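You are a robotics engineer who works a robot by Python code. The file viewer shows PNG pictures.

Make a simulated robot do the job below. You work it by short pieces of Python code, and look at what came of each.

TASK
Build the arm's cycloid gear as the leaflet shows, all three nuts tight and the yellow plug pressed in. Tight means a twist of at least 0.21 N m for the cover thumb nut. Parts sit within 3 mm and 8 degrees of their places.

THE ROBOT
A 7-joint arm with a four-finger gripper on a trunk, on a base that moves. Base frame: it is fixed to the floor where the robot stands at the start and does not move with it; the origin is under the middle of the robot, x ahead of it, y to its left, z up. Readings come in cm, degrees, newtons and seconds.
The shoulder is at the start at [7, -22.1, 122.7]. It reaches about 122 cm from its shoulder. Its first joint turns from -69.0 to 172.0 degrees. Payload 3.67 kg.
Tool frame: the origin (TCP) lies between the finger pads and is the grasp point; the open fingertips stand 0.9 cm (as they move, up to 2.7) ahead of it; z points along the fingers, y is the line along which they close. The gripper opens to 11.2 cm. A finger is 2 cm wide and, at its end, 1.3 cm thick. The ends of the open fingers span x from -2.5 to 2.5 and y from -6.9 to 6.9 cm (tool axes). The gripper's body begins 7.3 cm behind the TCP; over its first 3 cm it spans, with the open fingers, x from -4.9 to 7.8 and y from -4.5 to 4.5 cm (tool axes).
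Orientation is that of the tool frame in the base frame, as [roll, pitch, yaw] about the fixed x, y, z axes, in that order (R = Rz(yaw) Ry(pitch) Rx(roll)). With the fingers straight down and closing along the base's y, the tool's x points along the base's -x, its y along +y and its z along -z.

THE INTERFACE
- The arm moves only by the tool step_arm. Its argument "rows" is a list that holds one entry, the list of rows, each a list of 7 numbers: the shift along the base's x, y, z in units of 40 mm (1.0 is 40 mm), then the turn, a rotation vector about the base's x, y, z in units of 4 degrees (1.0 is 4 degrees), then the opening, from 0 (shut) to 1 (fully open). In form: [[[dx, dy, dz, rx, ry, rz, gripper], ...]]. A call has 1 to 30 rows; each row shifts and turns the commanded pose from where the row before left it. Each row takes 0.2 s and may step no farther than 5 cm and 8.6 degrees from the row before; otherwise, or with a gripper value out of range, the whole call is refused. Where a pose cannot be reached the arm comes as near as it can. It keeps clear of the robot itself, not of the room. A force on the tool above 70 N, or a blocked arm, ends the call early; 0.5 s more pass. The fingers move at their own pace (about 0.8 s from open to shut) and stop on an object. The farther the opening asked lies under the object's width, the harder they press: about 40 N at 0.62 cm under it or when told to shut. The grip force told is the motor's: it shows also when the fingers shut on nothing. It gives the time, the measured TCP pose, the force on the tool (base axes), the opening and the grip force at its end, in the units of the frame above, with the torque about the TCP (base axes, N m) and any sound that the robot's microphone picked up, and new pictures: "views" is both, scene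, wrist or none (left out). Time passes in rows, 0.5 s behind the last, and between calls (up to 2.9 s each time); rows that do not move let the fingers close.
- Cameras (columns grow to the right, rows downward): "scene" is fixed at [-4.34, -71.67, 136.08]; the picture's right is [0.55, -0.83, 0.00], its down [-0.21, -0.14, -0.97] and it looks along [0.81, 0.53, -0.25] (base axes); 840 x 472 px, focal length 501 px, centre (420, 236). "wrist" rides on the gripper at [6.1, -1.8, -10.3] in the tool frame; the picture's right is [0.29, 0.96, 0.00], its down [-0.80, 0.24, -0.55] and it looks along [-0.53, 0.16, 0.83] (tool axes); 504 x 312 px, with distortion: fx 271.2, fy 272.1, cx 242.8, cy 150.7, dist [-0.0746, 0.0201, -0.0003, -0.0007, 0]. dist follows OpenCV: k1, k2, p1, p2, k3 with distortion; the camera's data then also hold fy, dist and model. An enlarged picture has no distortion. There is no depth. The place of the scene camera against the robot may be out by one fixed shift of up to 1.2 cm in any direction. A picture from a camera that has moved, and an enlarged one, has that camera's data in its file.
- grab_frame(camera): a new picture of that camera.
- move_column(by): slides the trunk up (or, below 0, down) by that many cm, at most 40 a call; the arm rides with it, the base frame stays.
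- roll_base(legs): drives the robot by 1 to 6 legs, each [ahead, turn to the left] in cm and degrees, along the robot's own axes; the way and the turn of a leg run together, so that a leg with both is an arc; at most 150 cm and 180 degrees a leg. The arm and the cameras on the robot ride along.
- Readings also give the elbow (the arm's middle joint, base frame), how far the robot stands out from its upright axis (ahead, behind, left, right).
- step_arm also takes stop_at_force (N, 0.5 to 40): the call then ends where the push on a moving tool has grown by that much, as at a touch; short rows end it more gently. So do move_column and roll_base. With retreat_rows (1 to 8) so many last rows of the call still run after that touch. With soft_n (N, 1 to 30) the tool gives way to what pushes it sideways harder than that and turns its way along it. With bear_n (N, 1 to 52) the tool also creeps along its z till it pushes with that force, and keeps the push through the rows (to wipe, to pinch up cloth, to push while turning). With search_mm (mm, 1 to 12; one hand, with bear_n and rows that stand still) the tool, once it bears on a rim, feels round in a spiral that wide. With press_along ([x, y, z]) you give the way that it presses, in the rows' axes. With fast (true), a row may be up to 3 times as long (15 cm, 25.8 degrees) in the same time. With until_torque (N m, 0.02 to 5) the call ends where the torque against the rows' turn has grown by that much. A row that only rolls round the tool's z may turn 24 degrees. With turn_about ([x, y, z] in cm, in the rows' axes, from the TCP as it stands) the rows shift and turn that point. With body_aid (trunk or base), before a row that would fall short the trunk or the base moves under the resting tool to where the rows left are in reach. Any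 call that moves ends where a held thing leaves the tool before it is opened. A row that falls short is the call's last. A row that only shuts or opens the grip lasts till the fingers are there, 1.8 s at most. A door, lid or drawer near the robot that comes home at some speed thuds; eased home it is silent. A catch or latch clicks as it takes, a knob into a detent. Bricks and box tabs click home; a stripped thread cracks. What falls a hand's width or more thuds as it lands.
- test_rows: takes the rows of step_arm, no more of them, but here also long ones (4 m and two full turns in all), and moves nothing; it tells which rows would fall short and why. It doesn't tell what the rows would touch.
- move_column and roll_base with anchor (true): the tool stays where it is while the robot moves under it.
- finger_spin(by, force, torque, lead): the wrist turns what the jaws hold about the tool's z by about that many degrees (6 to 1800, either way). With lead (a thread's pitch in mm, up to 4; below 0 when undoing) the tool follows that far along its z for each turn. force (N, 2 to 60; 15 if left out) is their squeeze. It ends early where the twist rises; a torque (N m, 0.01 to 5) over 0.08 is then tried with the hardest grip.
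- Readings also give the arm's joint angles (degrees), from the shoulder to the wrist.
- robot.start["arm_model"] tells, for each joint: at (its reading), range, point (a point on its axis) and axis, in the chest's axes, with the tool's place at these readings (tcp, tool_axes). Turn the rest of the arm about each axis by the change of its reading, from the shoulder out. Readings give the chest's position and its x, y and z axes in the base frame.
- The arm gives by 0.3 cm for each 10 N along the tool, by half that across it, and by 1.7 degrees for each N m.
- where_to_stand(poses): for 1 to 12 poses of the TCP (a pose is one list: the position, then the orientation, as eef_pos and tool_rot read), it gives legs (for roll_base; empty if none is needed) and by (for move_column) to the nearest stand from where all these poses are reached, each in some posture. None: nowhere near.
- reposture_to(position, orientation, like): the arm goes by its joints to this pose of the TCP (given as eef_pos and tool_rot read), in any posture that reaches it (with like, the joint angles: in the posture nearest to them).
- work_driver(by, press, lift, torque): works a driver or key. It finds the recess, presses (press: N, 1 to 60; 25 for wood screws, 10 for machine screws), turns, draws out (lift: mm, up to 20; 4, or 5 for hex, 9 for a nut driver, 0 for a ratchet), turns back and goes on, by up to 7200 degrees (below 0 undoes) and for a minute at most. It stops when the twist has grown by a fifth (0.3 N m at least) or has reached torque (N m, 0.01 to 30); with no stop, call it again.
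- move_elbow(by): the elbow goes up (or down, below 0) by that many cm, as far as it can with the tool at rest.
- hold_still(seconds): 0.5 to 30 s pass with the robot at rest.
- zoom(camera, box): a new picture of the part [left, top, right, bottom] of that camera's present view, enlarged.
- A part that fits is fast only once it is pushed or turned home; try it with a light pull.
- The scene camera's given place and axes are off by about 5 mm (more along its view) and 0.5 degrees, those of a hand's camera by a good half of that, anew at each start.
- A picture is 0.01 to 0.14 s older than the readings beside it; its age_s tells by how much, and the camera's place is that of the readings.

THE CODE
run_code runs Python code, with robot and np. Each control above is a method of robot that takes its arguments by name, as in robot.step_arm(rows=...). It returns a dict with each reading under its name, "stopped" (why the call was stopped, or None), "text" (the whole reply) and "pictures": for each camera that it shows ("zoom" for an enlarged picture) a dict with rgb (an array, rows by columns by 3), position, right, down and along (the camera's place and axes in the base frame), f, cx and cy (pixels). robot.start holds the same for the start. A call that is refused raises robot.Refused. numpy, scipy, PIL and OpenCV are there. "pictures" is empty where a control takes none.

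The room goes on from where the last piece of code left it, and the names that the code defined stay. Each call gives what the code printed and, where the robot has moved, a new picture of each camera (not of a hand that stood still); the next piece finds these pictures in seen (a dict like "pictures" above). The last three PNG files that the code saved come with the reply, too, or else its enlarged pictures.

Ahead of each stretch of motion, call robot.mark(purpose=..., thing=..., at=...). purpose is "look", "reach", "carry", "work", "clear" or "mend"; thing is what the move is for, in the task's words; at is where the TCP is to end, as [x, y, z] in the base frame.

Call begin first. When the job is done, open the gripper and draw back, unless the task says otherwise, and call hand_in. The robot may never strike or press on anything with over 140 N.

Request:
begin()

```text
The code runs in /workdir/runs/start0.
clock: 0.0
eef_pos: [63.66, 2.66, 117.87]
tool_rot: [-180.0, 0.0, -179.9]
force: [-0.5, -0.7, 0.0]
ft_torque: [0.0, -0.02, 0.03]
finger_gap: 11.18
grip_force: 0.0
joint angles: [156.7, -3.7, 26.3, 108.9, -9.4, -48.8, 31.9]
elbow: [30.56, -17.29, 168.8]
trunk travel left (down, up): [-67.5, 16.5]
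robot x, y, heading: [-0.13, 0.07, 0.1]
stands out: [70.5, 28.0, 30.0, 30.0]
chest position: [-0.03, -0.09, 122.67]
chest axes: [[1.0, 0.0, -0.0001], [0.0, 1.0, 0.0002], [0.0001, -0.0002, 1.0]]
at 0 s; pictures: scene, wrist
```

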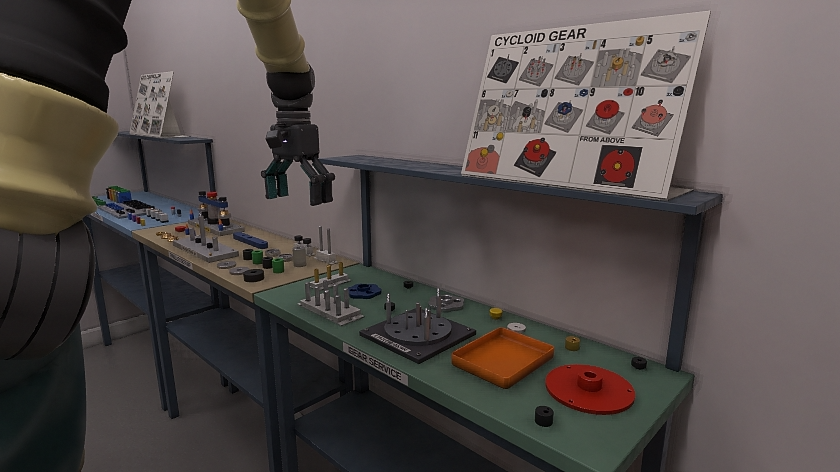

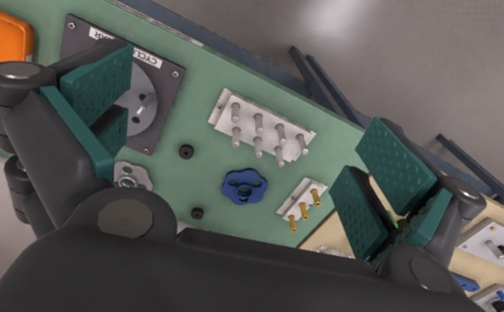

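```python
from PIL import Image
print(robot.start.keys())
for k,v in robot.start.items():
    if k not in('pictures','text'): print(k,v)
for k,p in robot.start['pictures'].items():
    print(k,{a:b for a,b in p.items() if a!='rgb'})
z=robot.zoom(camera='scene',box=[455,5,715,200])
print({a:b for a,b in z['pictures']['zoom'].items() if a!='rgb'}, z['pictures']['zoom']['rgb'].shape)
```

```text
dict_keys(['stopped', 'text', 'clock', 'eef_pos', 'tool_rot', 'force', 'ft_torque', 'finger_gap', 'grip_force', 'joint angles', 'elbow', 'trunk travel left (down, up)', 'robot x, y, heading', 'stands out', 'chest position', 'chest axes', 'pictures', 'arm_model'])
stopped None
clock 0.0
eef_pos [63.66, 2.66, 117.87]
tool_rot [-180.0, 0.0, -179.9]
force [-0.5, -0.7, 0.0]
ft_torque [0.0, -0.02, 0.03]
finger_gap 11.18
grip_force 0.0
joint angles [156.7, -3.7, 26.3, 108.9, -9.4, -48.8, 31.9]
elbow [30.56, -17.29, 168.8]
trunk travel left (down, up) [-67.5, 16.5]
robot x, y, heading [-0.13, 0.07, 0.1]
stands out [70.5, 28.0, 30.0, 30.0]
chest position [-0.03, -0.09, 122.67]
chest axes [[1.0, 0.0, -0.0001], [0.0, 1.0, 0.0002], [0.0001, -0.0002, 1.0]]
arm_model {'at': [156.65, -3.71, 26.34, 108.94, -9.37, -48.84, 31.9], 'range': [[-66.0, 170.0], [-23.0, 147.0], [-147.0, 147.0], [2.0, 144.0], [-164.0, 164.0], [-115.0, 115.0], [-172.0, 172.0]], 'point': [[6.98, -13.6, 0.01], [6.98, -22.13, 0.01], [13.15, -21.11, 14.31], [30.51, -17.13, 46.26], [42.65, -10.27, 38.87], [63.52, 2.71, 17.38], [63.52, 2.71, 11.88]], 'axis': [[0.0, -1.0, 0.0002], [0.9182, -0.0001, -0.3962], [0.3953, 0.0649, 0.9162], [-0.4304, 0.8943, 0.1223], [0.6392, 0.3977, -0.6582], [0.5284, -0.849, 0.0002], [0.0001, -0.0002, -1.0]], 'slides': [False, False, False, False, False, False, False], 'tcp': [63.52, 2.7, -4.77], 'tool_axes':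 [[-1.0, -0.0001, -0.0001], [-0.0001, 1.0, -0.0002], [0.0001, -0.0002, -1.0]]}
scene {'position': array([ -4.34, -71.67, 136.08]), 'right': array([ 0.5529, -0.8332,  0.    ]), 'down': array([-0.211 , -0.14  , -0.9674]), 'along': array([ 0.8061,  0.5349, -0.2532]), 'f': 501.3, 'cx': 420.0, 'cy': 236.0, 'age_s': 0.122}
wrist {'position': array([ 57.46,   0.81, 128.28]), 'right': array([-0.2894,  0.9572,  0.0019]), 'down': array([0.7975, 0.24  , 0.5535]), 'along': array([ 0.5295,  0.1617, -0.8328]), 'f': 271.2, 'cx': 242.8, 'cy': 150.7, 'fy': 272.1, 'dist': array([-0.0746,  0.0201, -0.0003, -0.0007,  0.    ]), 'model': 'radial', 'age_s': 0.099}
{'position': array([ -4.34, -71.67, 136.08]), 'right': array([ 0.5529, -0.8332,  0.    ]), 'down': array([-0.211 , -0.14  , -0.9674]), 'along': array([ 0.8061,  0.5349, -0.2532]), 'f': 1213.4, 'cx': 20.6, 'cy': 559.1, 'age_s': 0.122} (472, 840, 3)
at 0 s; pictures: 002_zoom.png
```

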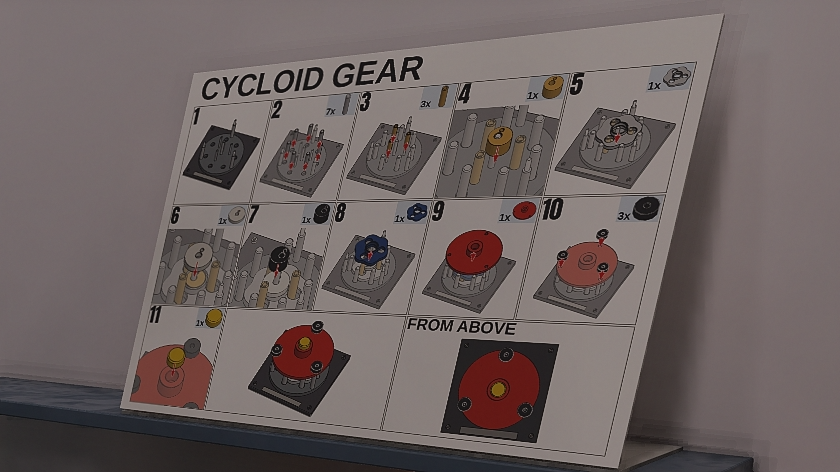

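```python
def zz(cam,box,name=None):
    z=robot.zoom(camera=cam,box=box)
    p=z['pictures']['zoom']
    if name: Image.fromarray(p['rgb']).save(name)
    return p
def bright(a,g=1.6):
    return np.clip(a.astype(float)*g,0,255).astype(np.uint8)
for i,b in enumerate([[480,35,605,92],[580,25,705,95],[470,85,595,140]]):
    p=zz('scene',b); Image.fromarray(bright(p['rgb'])).resize((1680,944),Image.LANCZOS).save(f'l{i}.png')
```

```text
at 0 s; pictures: l0.png, l1.png, l2.png
```

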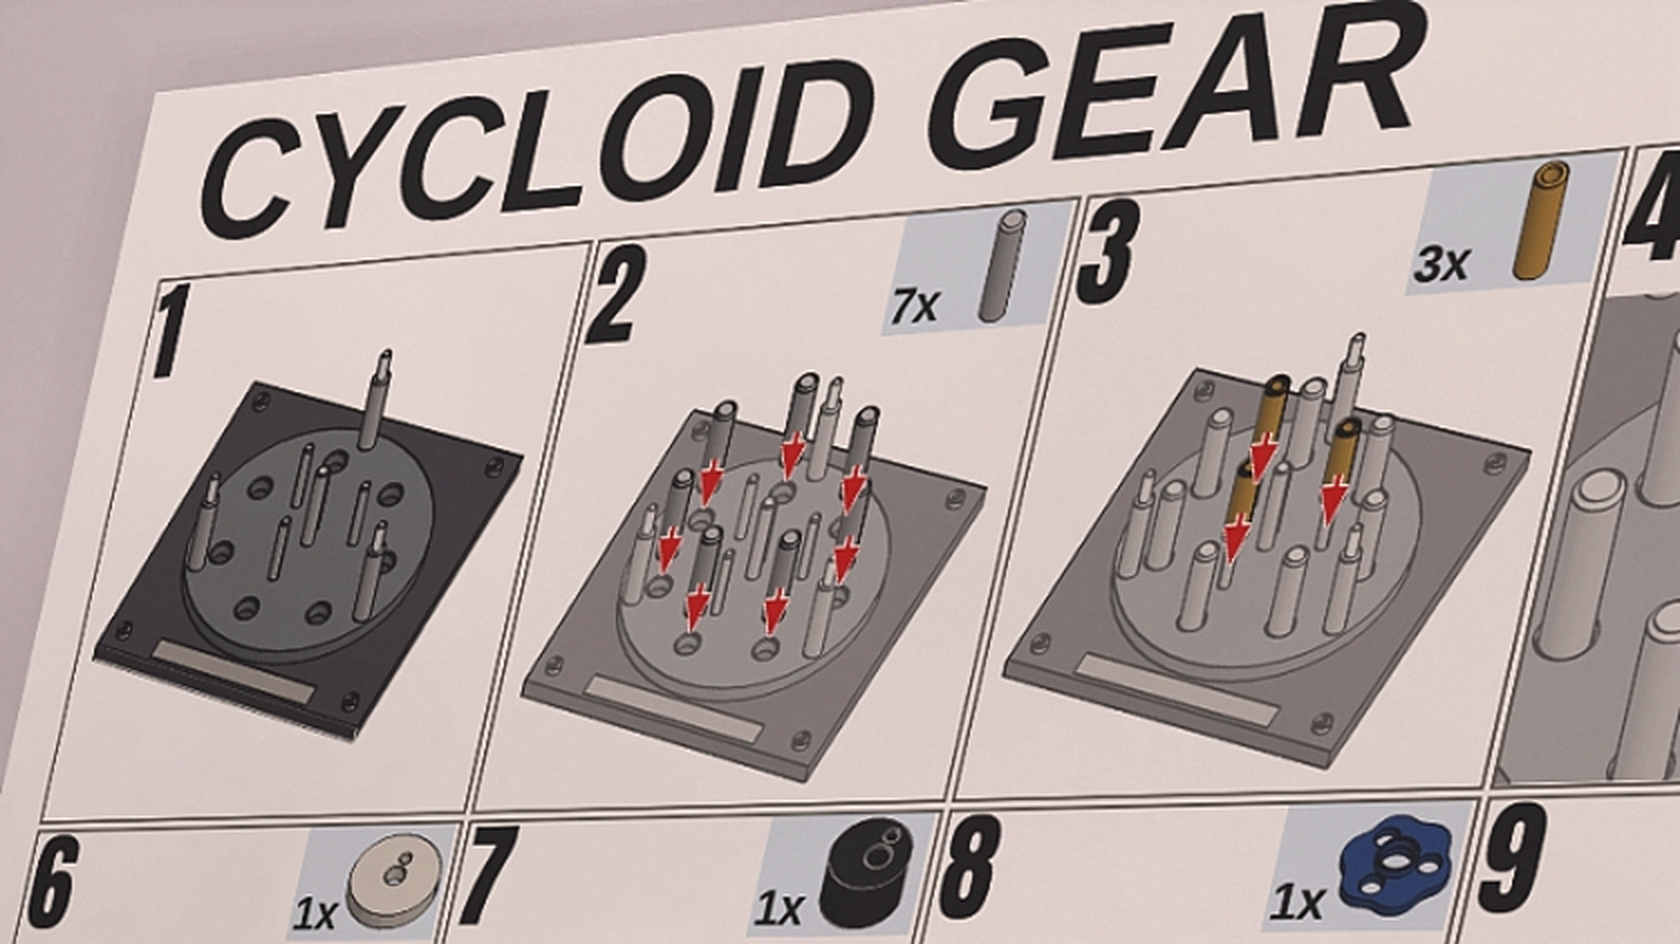

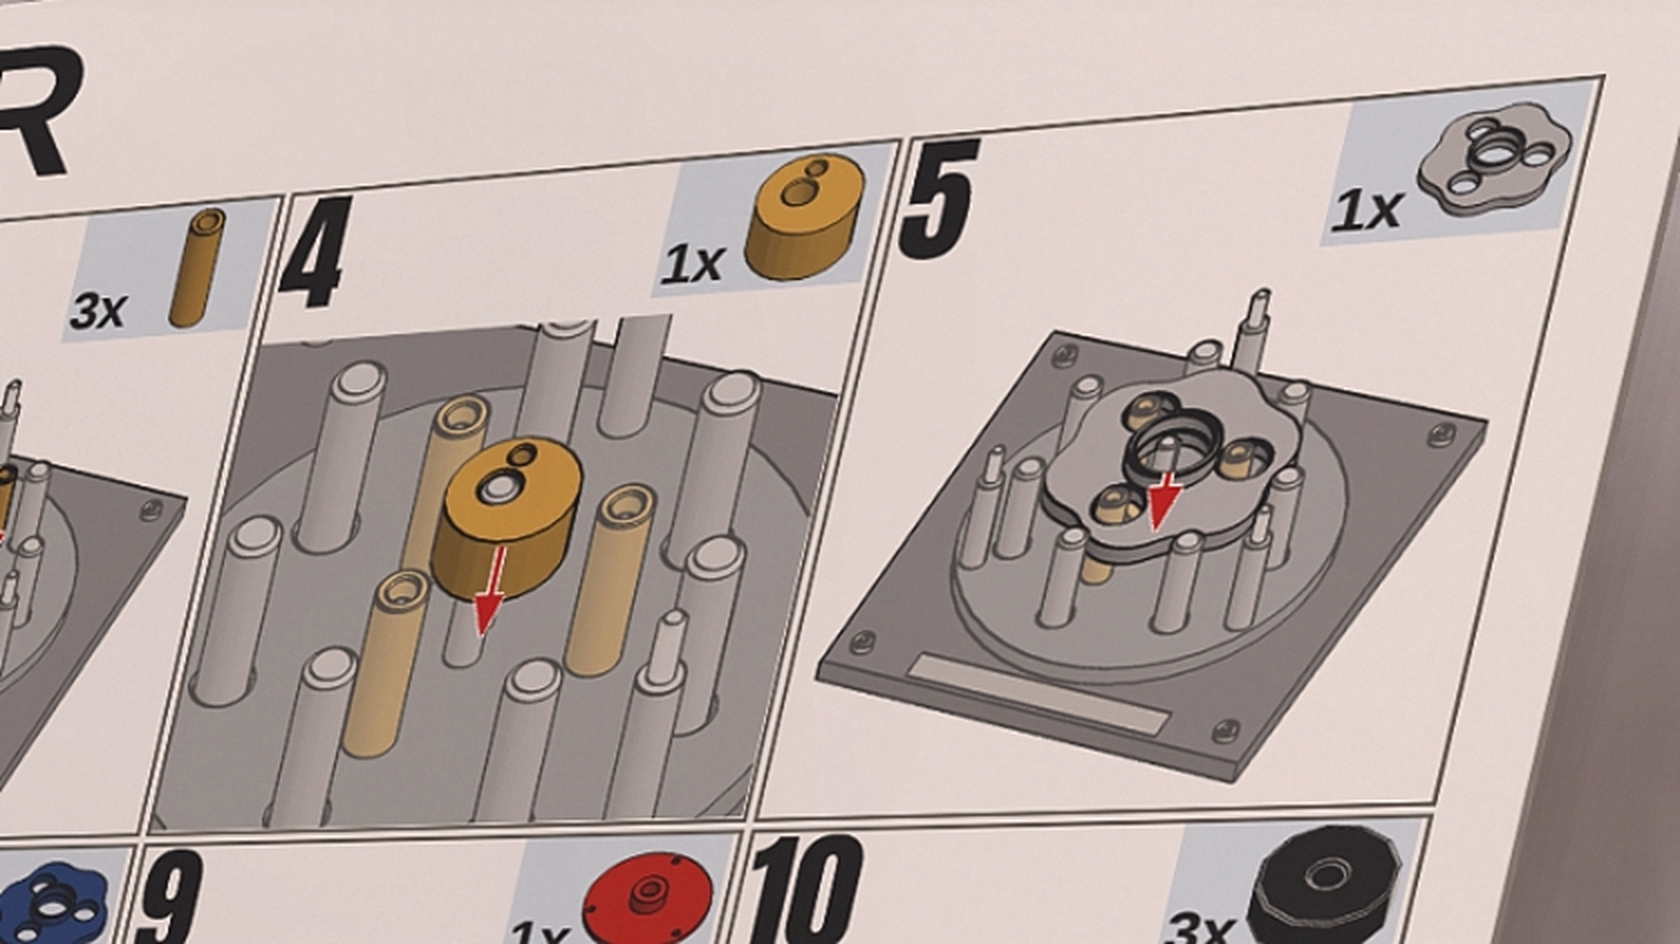

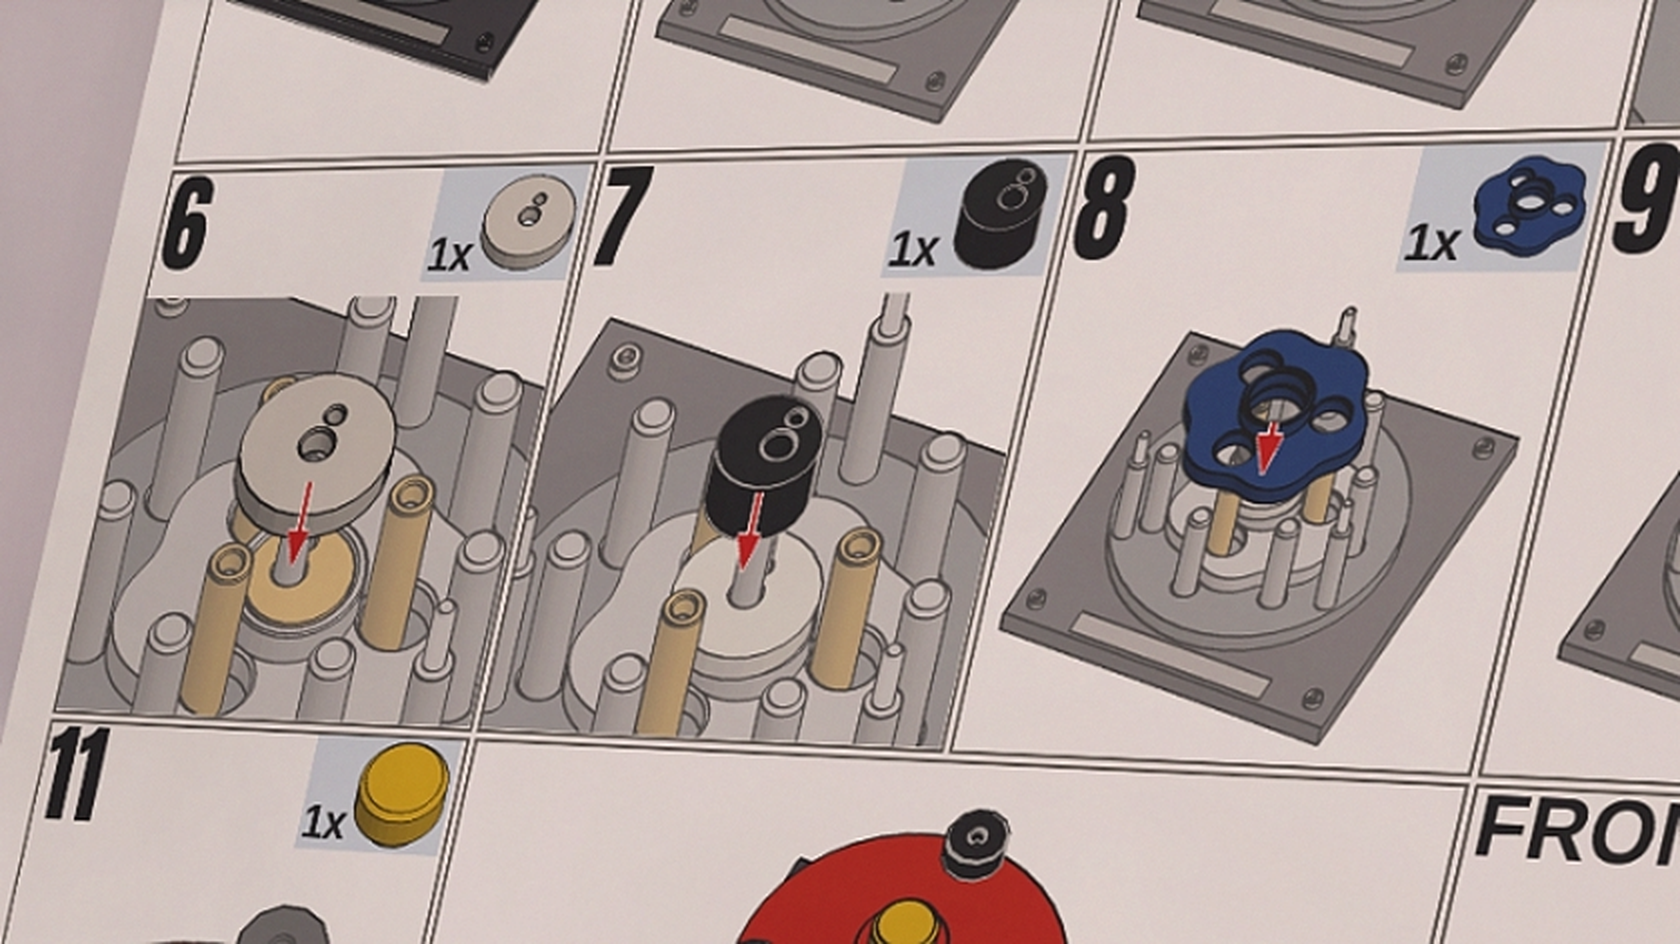

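```python
for i,b in enumerate([[570,80,695,140],[460,128,585,188],[565,132,690,200]]):
    p=zz('scene',b); Image.fromarray(bright(p['rgb'])).resize((1680,944),Image.LANCZOS).save(f'l{i}.png')
```

```text
at 0 s; pictures: l0.png, l1.png, l2.png
```

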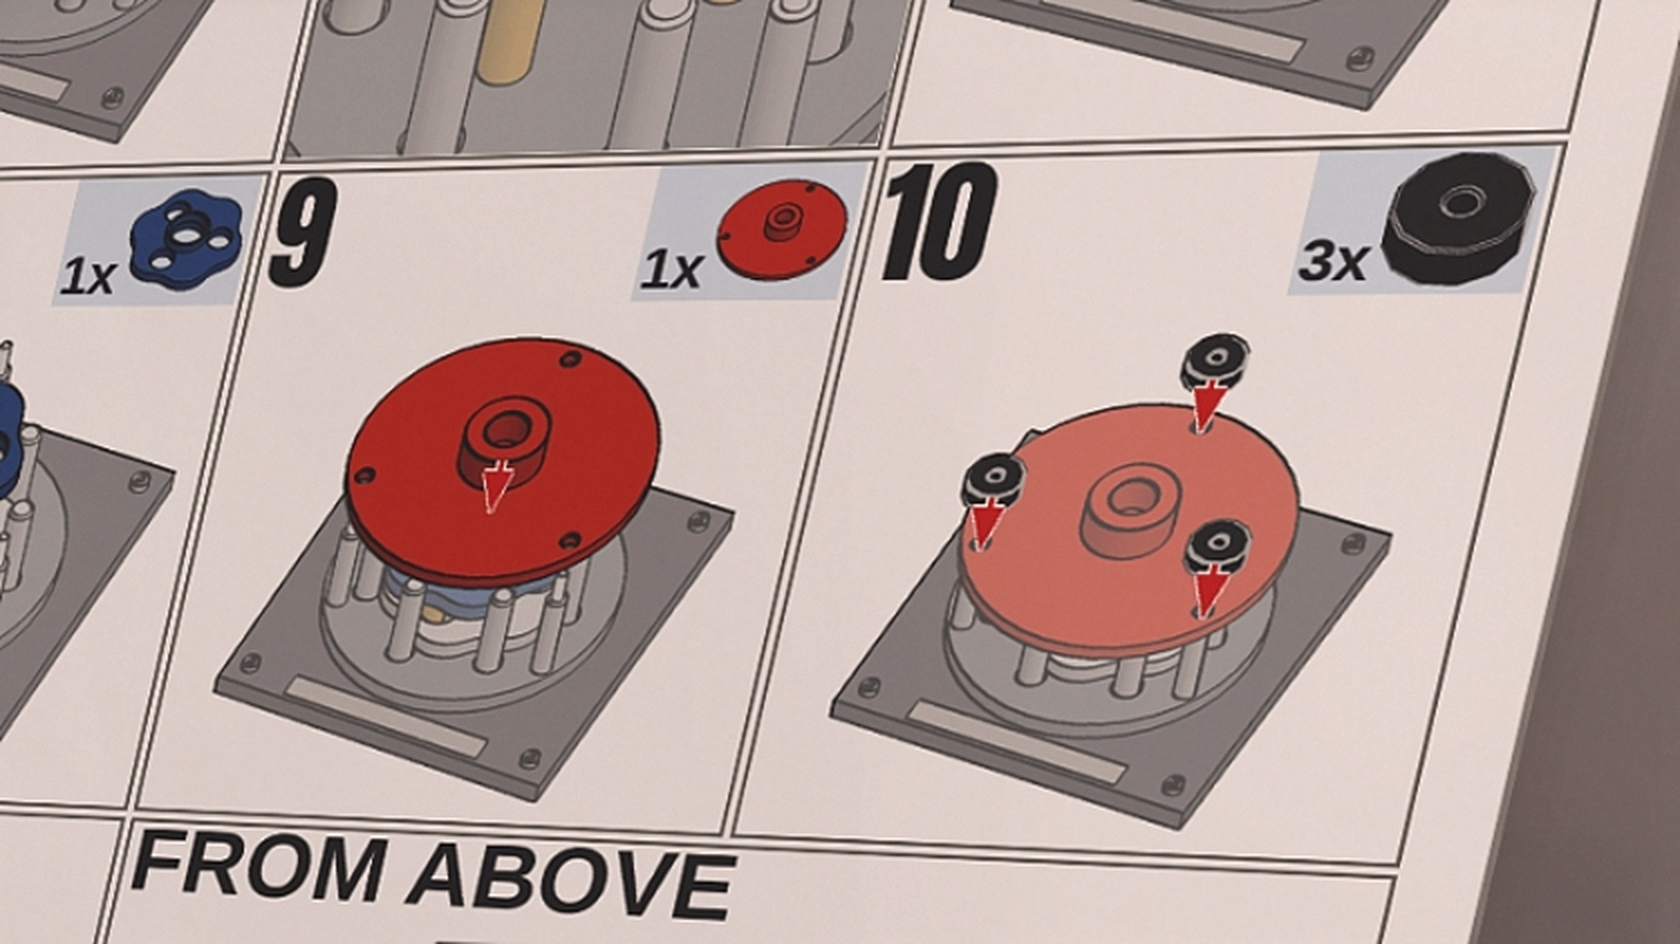

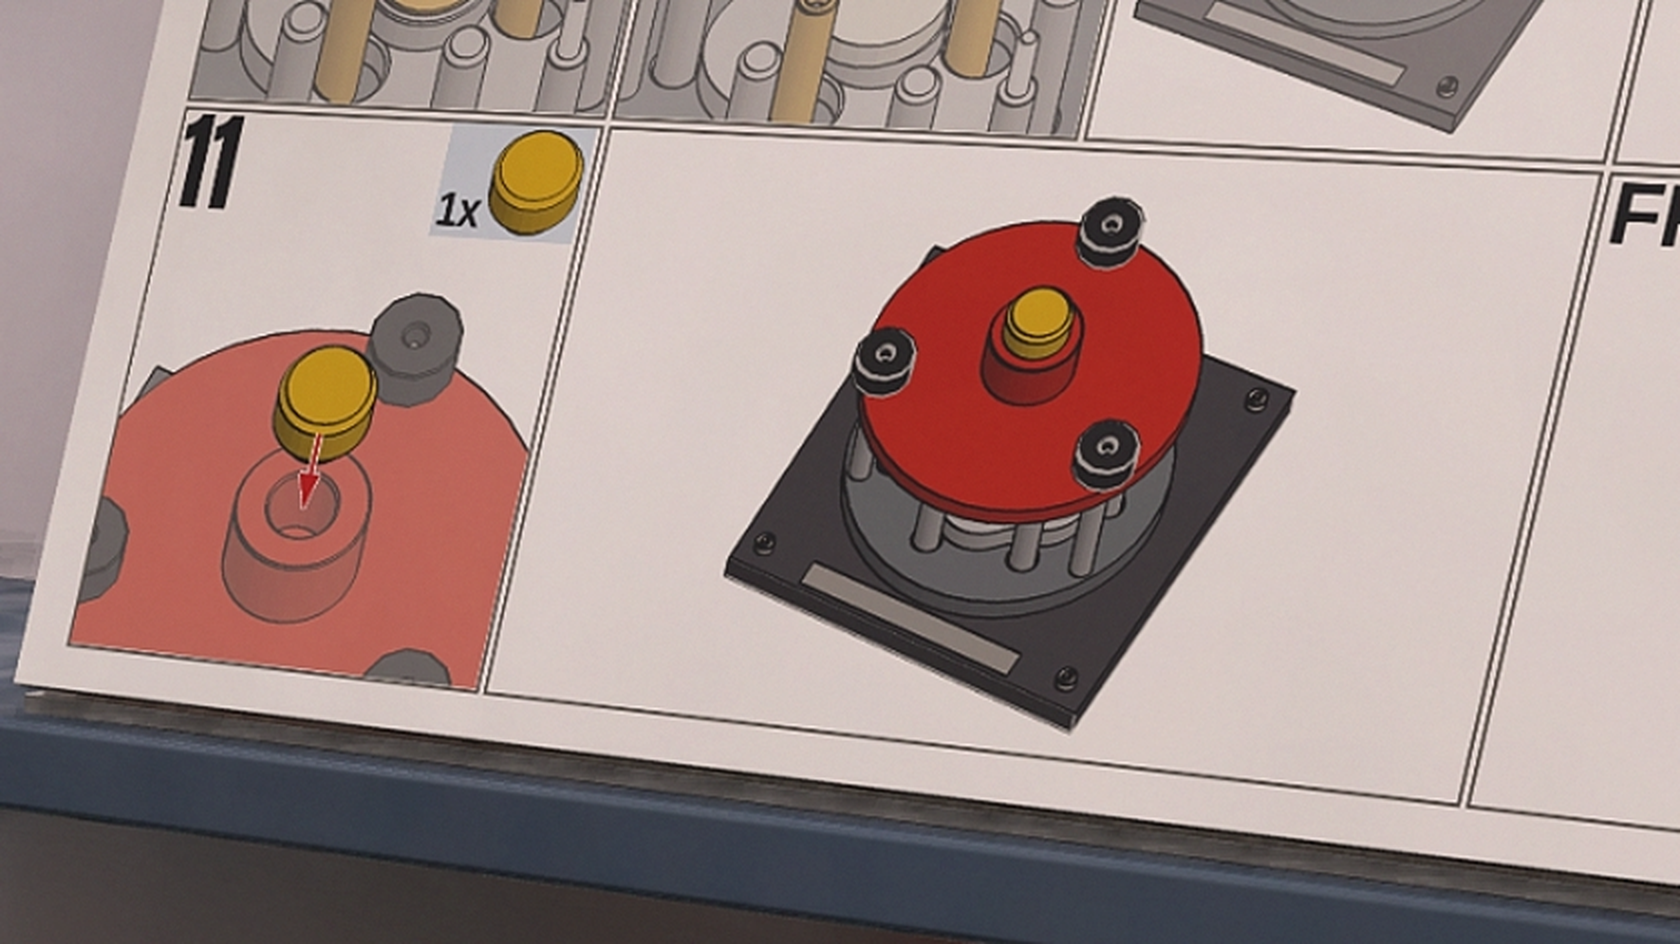

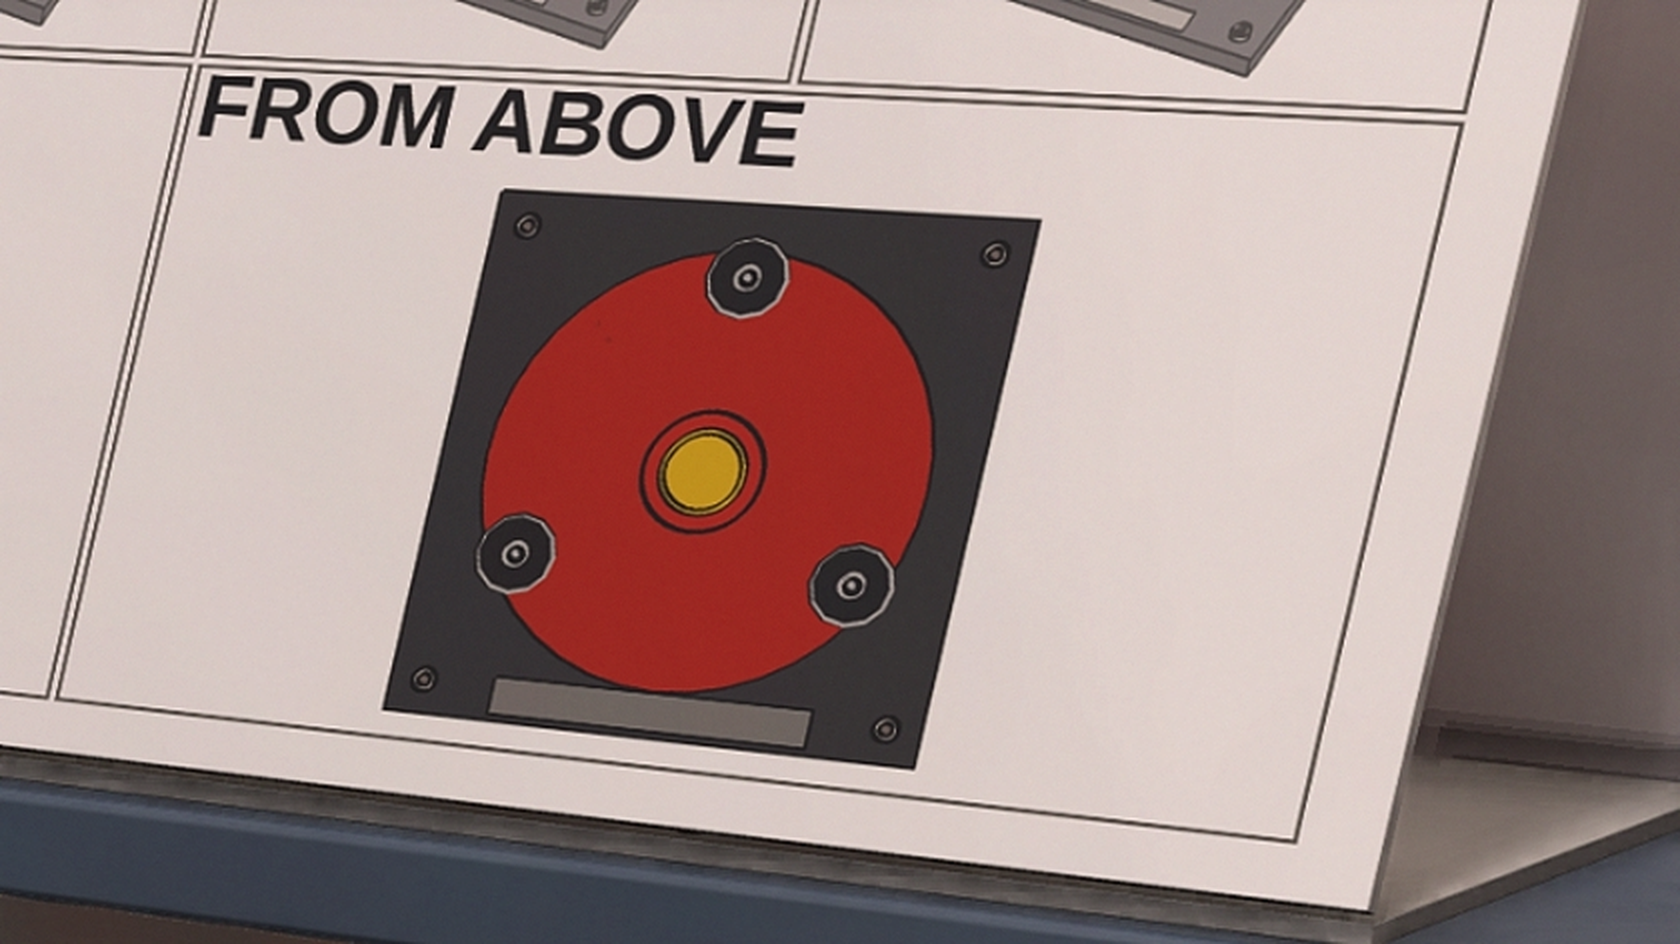

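```python
S={}
for i,b in enumerate([[285,255,425,335],[350,280,490,360],[470,295,670,430]]):
    p=zz('scene',b); S[i]=p; Image.fromarray(bright(p['rgb'])).resize((1680,944),Image.LANCZOS).save(f'l{i}.png')
```

```text
at 0 s; pictures: l0.png, l1.png, l2.png
```

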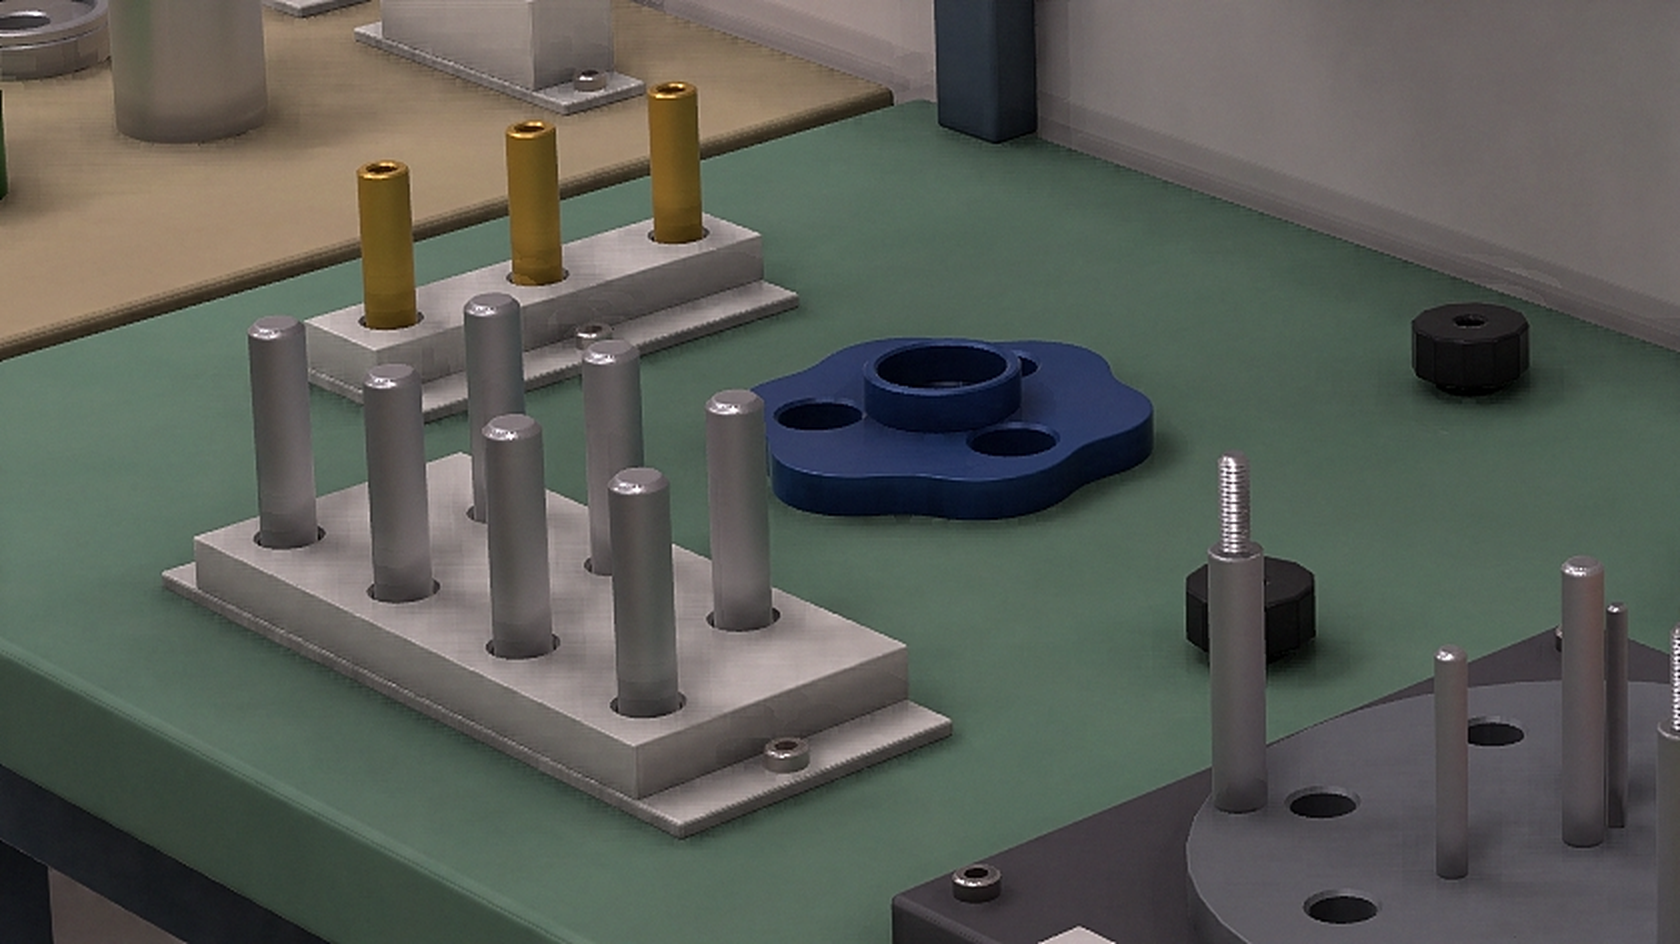

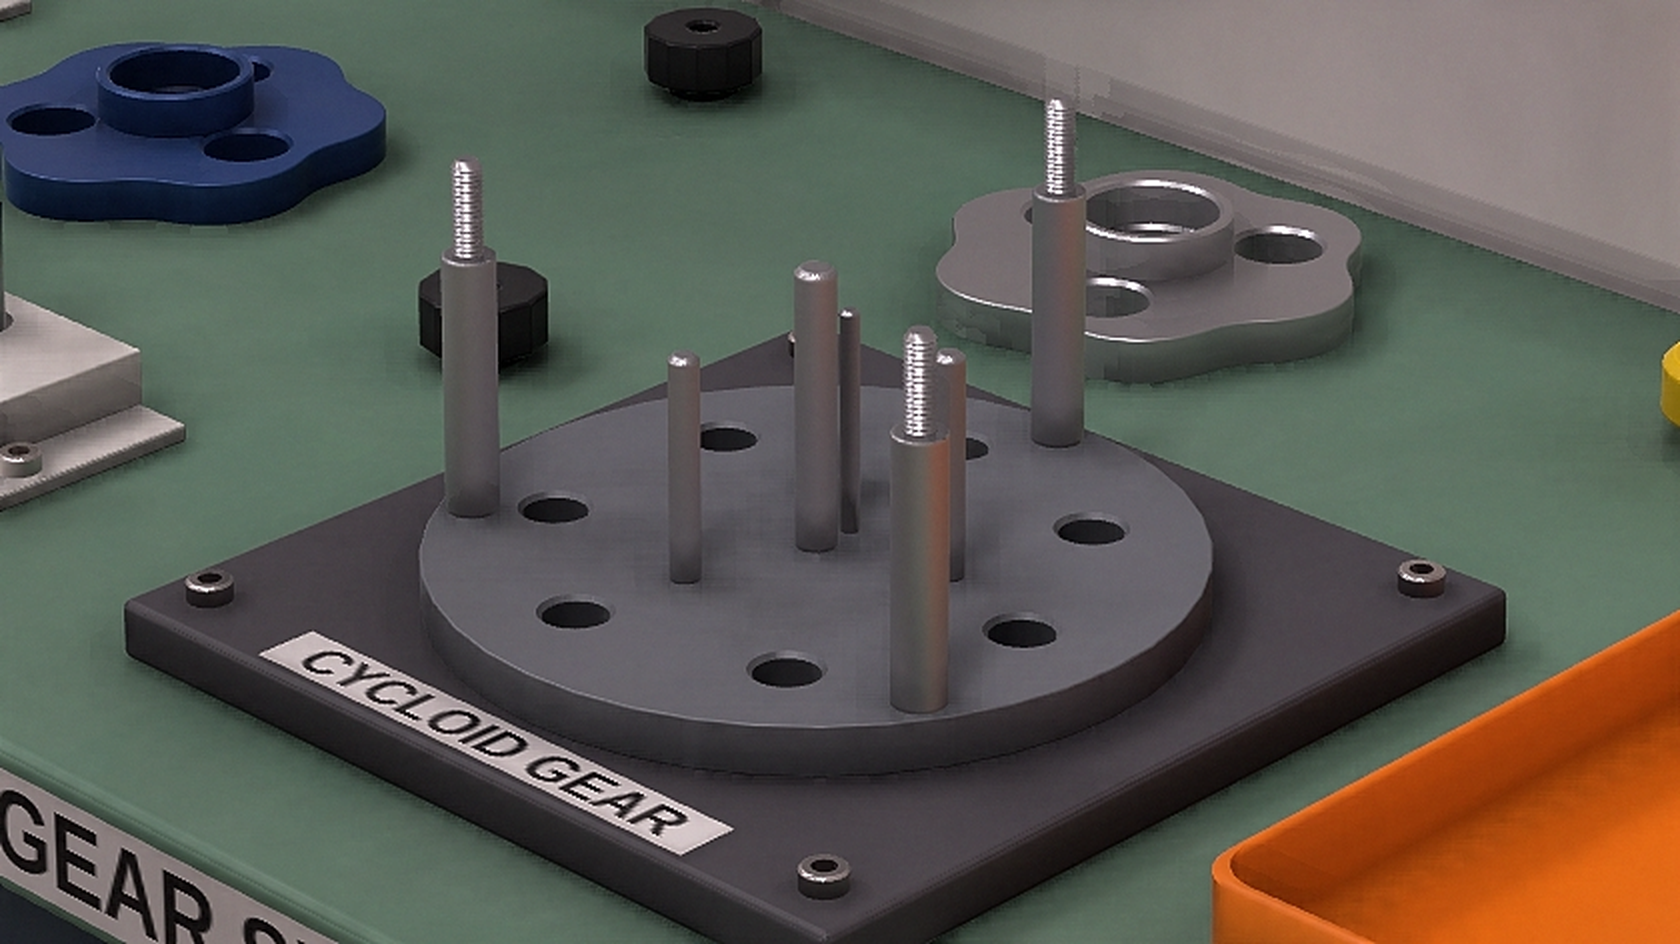

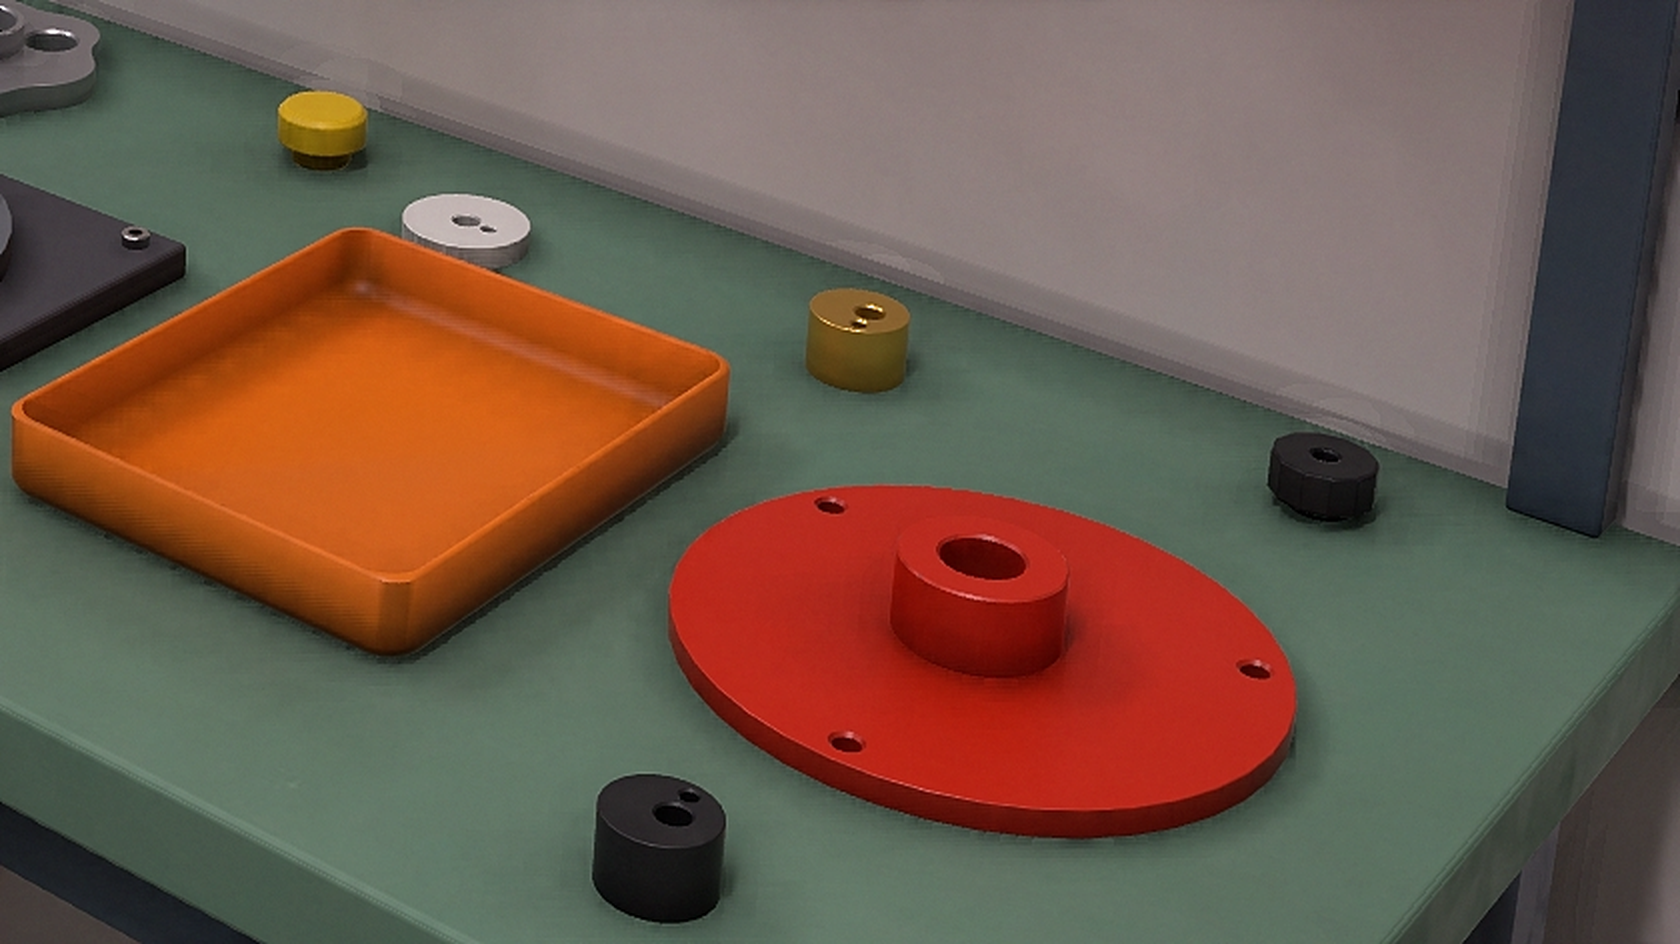

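```python
W0={}
for i,b in enumerate([[195,80,345,173],[210,155,340,236],[50,10,220,200]]):
    p=zz('wrist',b); W0[i]=p; print({a:b for a,b in p.items() if a!='rgb'}, p['rgb'].shape); Image.fromarray(bright(p['rgb'],1.3)).resize((1512,936),Image.LANCZOS).save(f'l{i}.png')
```

```text
{'position': array([ 57.46,   0.81, 128.28]), 'right': array([-0.2894,  0.9572,  0.0019]), 'down': array([0.7975, 0.24  , 0.5535]), 'along': array([ 0.5295,  0.1617, -0.8328]), 'f': 899.6, 'cx': 159.6, 'cy': 237.6, 'age_s': 0.099} (313, 504, 3)
{'position': array([ 57.46,   0.81, 128.28]), 'right': array([-0.2894,  0.9572,  0.0019]), 'down': array([0.7975, 0.24  , 0.5535]), 'along': array([ 0.5295,  0.1617, -0.8328]), 'f': 1030.7, 'cx': 126.8, 'cy': -16.4, 'age_s': 0.099} (313, 504, 3)
{'position': array([ 57.46,   0.81, 128.28]), 'right': array([-0.2894,  0.9572,  0.0019]), 'down': array([0.7975, 0.24  , 0.5535]), 'along': array([ 0.5295,  0.1617, -0.8328]), 'f': 427.9, 'cx': 429.4, 'cy': 232.0, 'age_s': 0.099} (313, 504, 3)
at 0 s; pictures: l0.png, l1.png, l2.png
```

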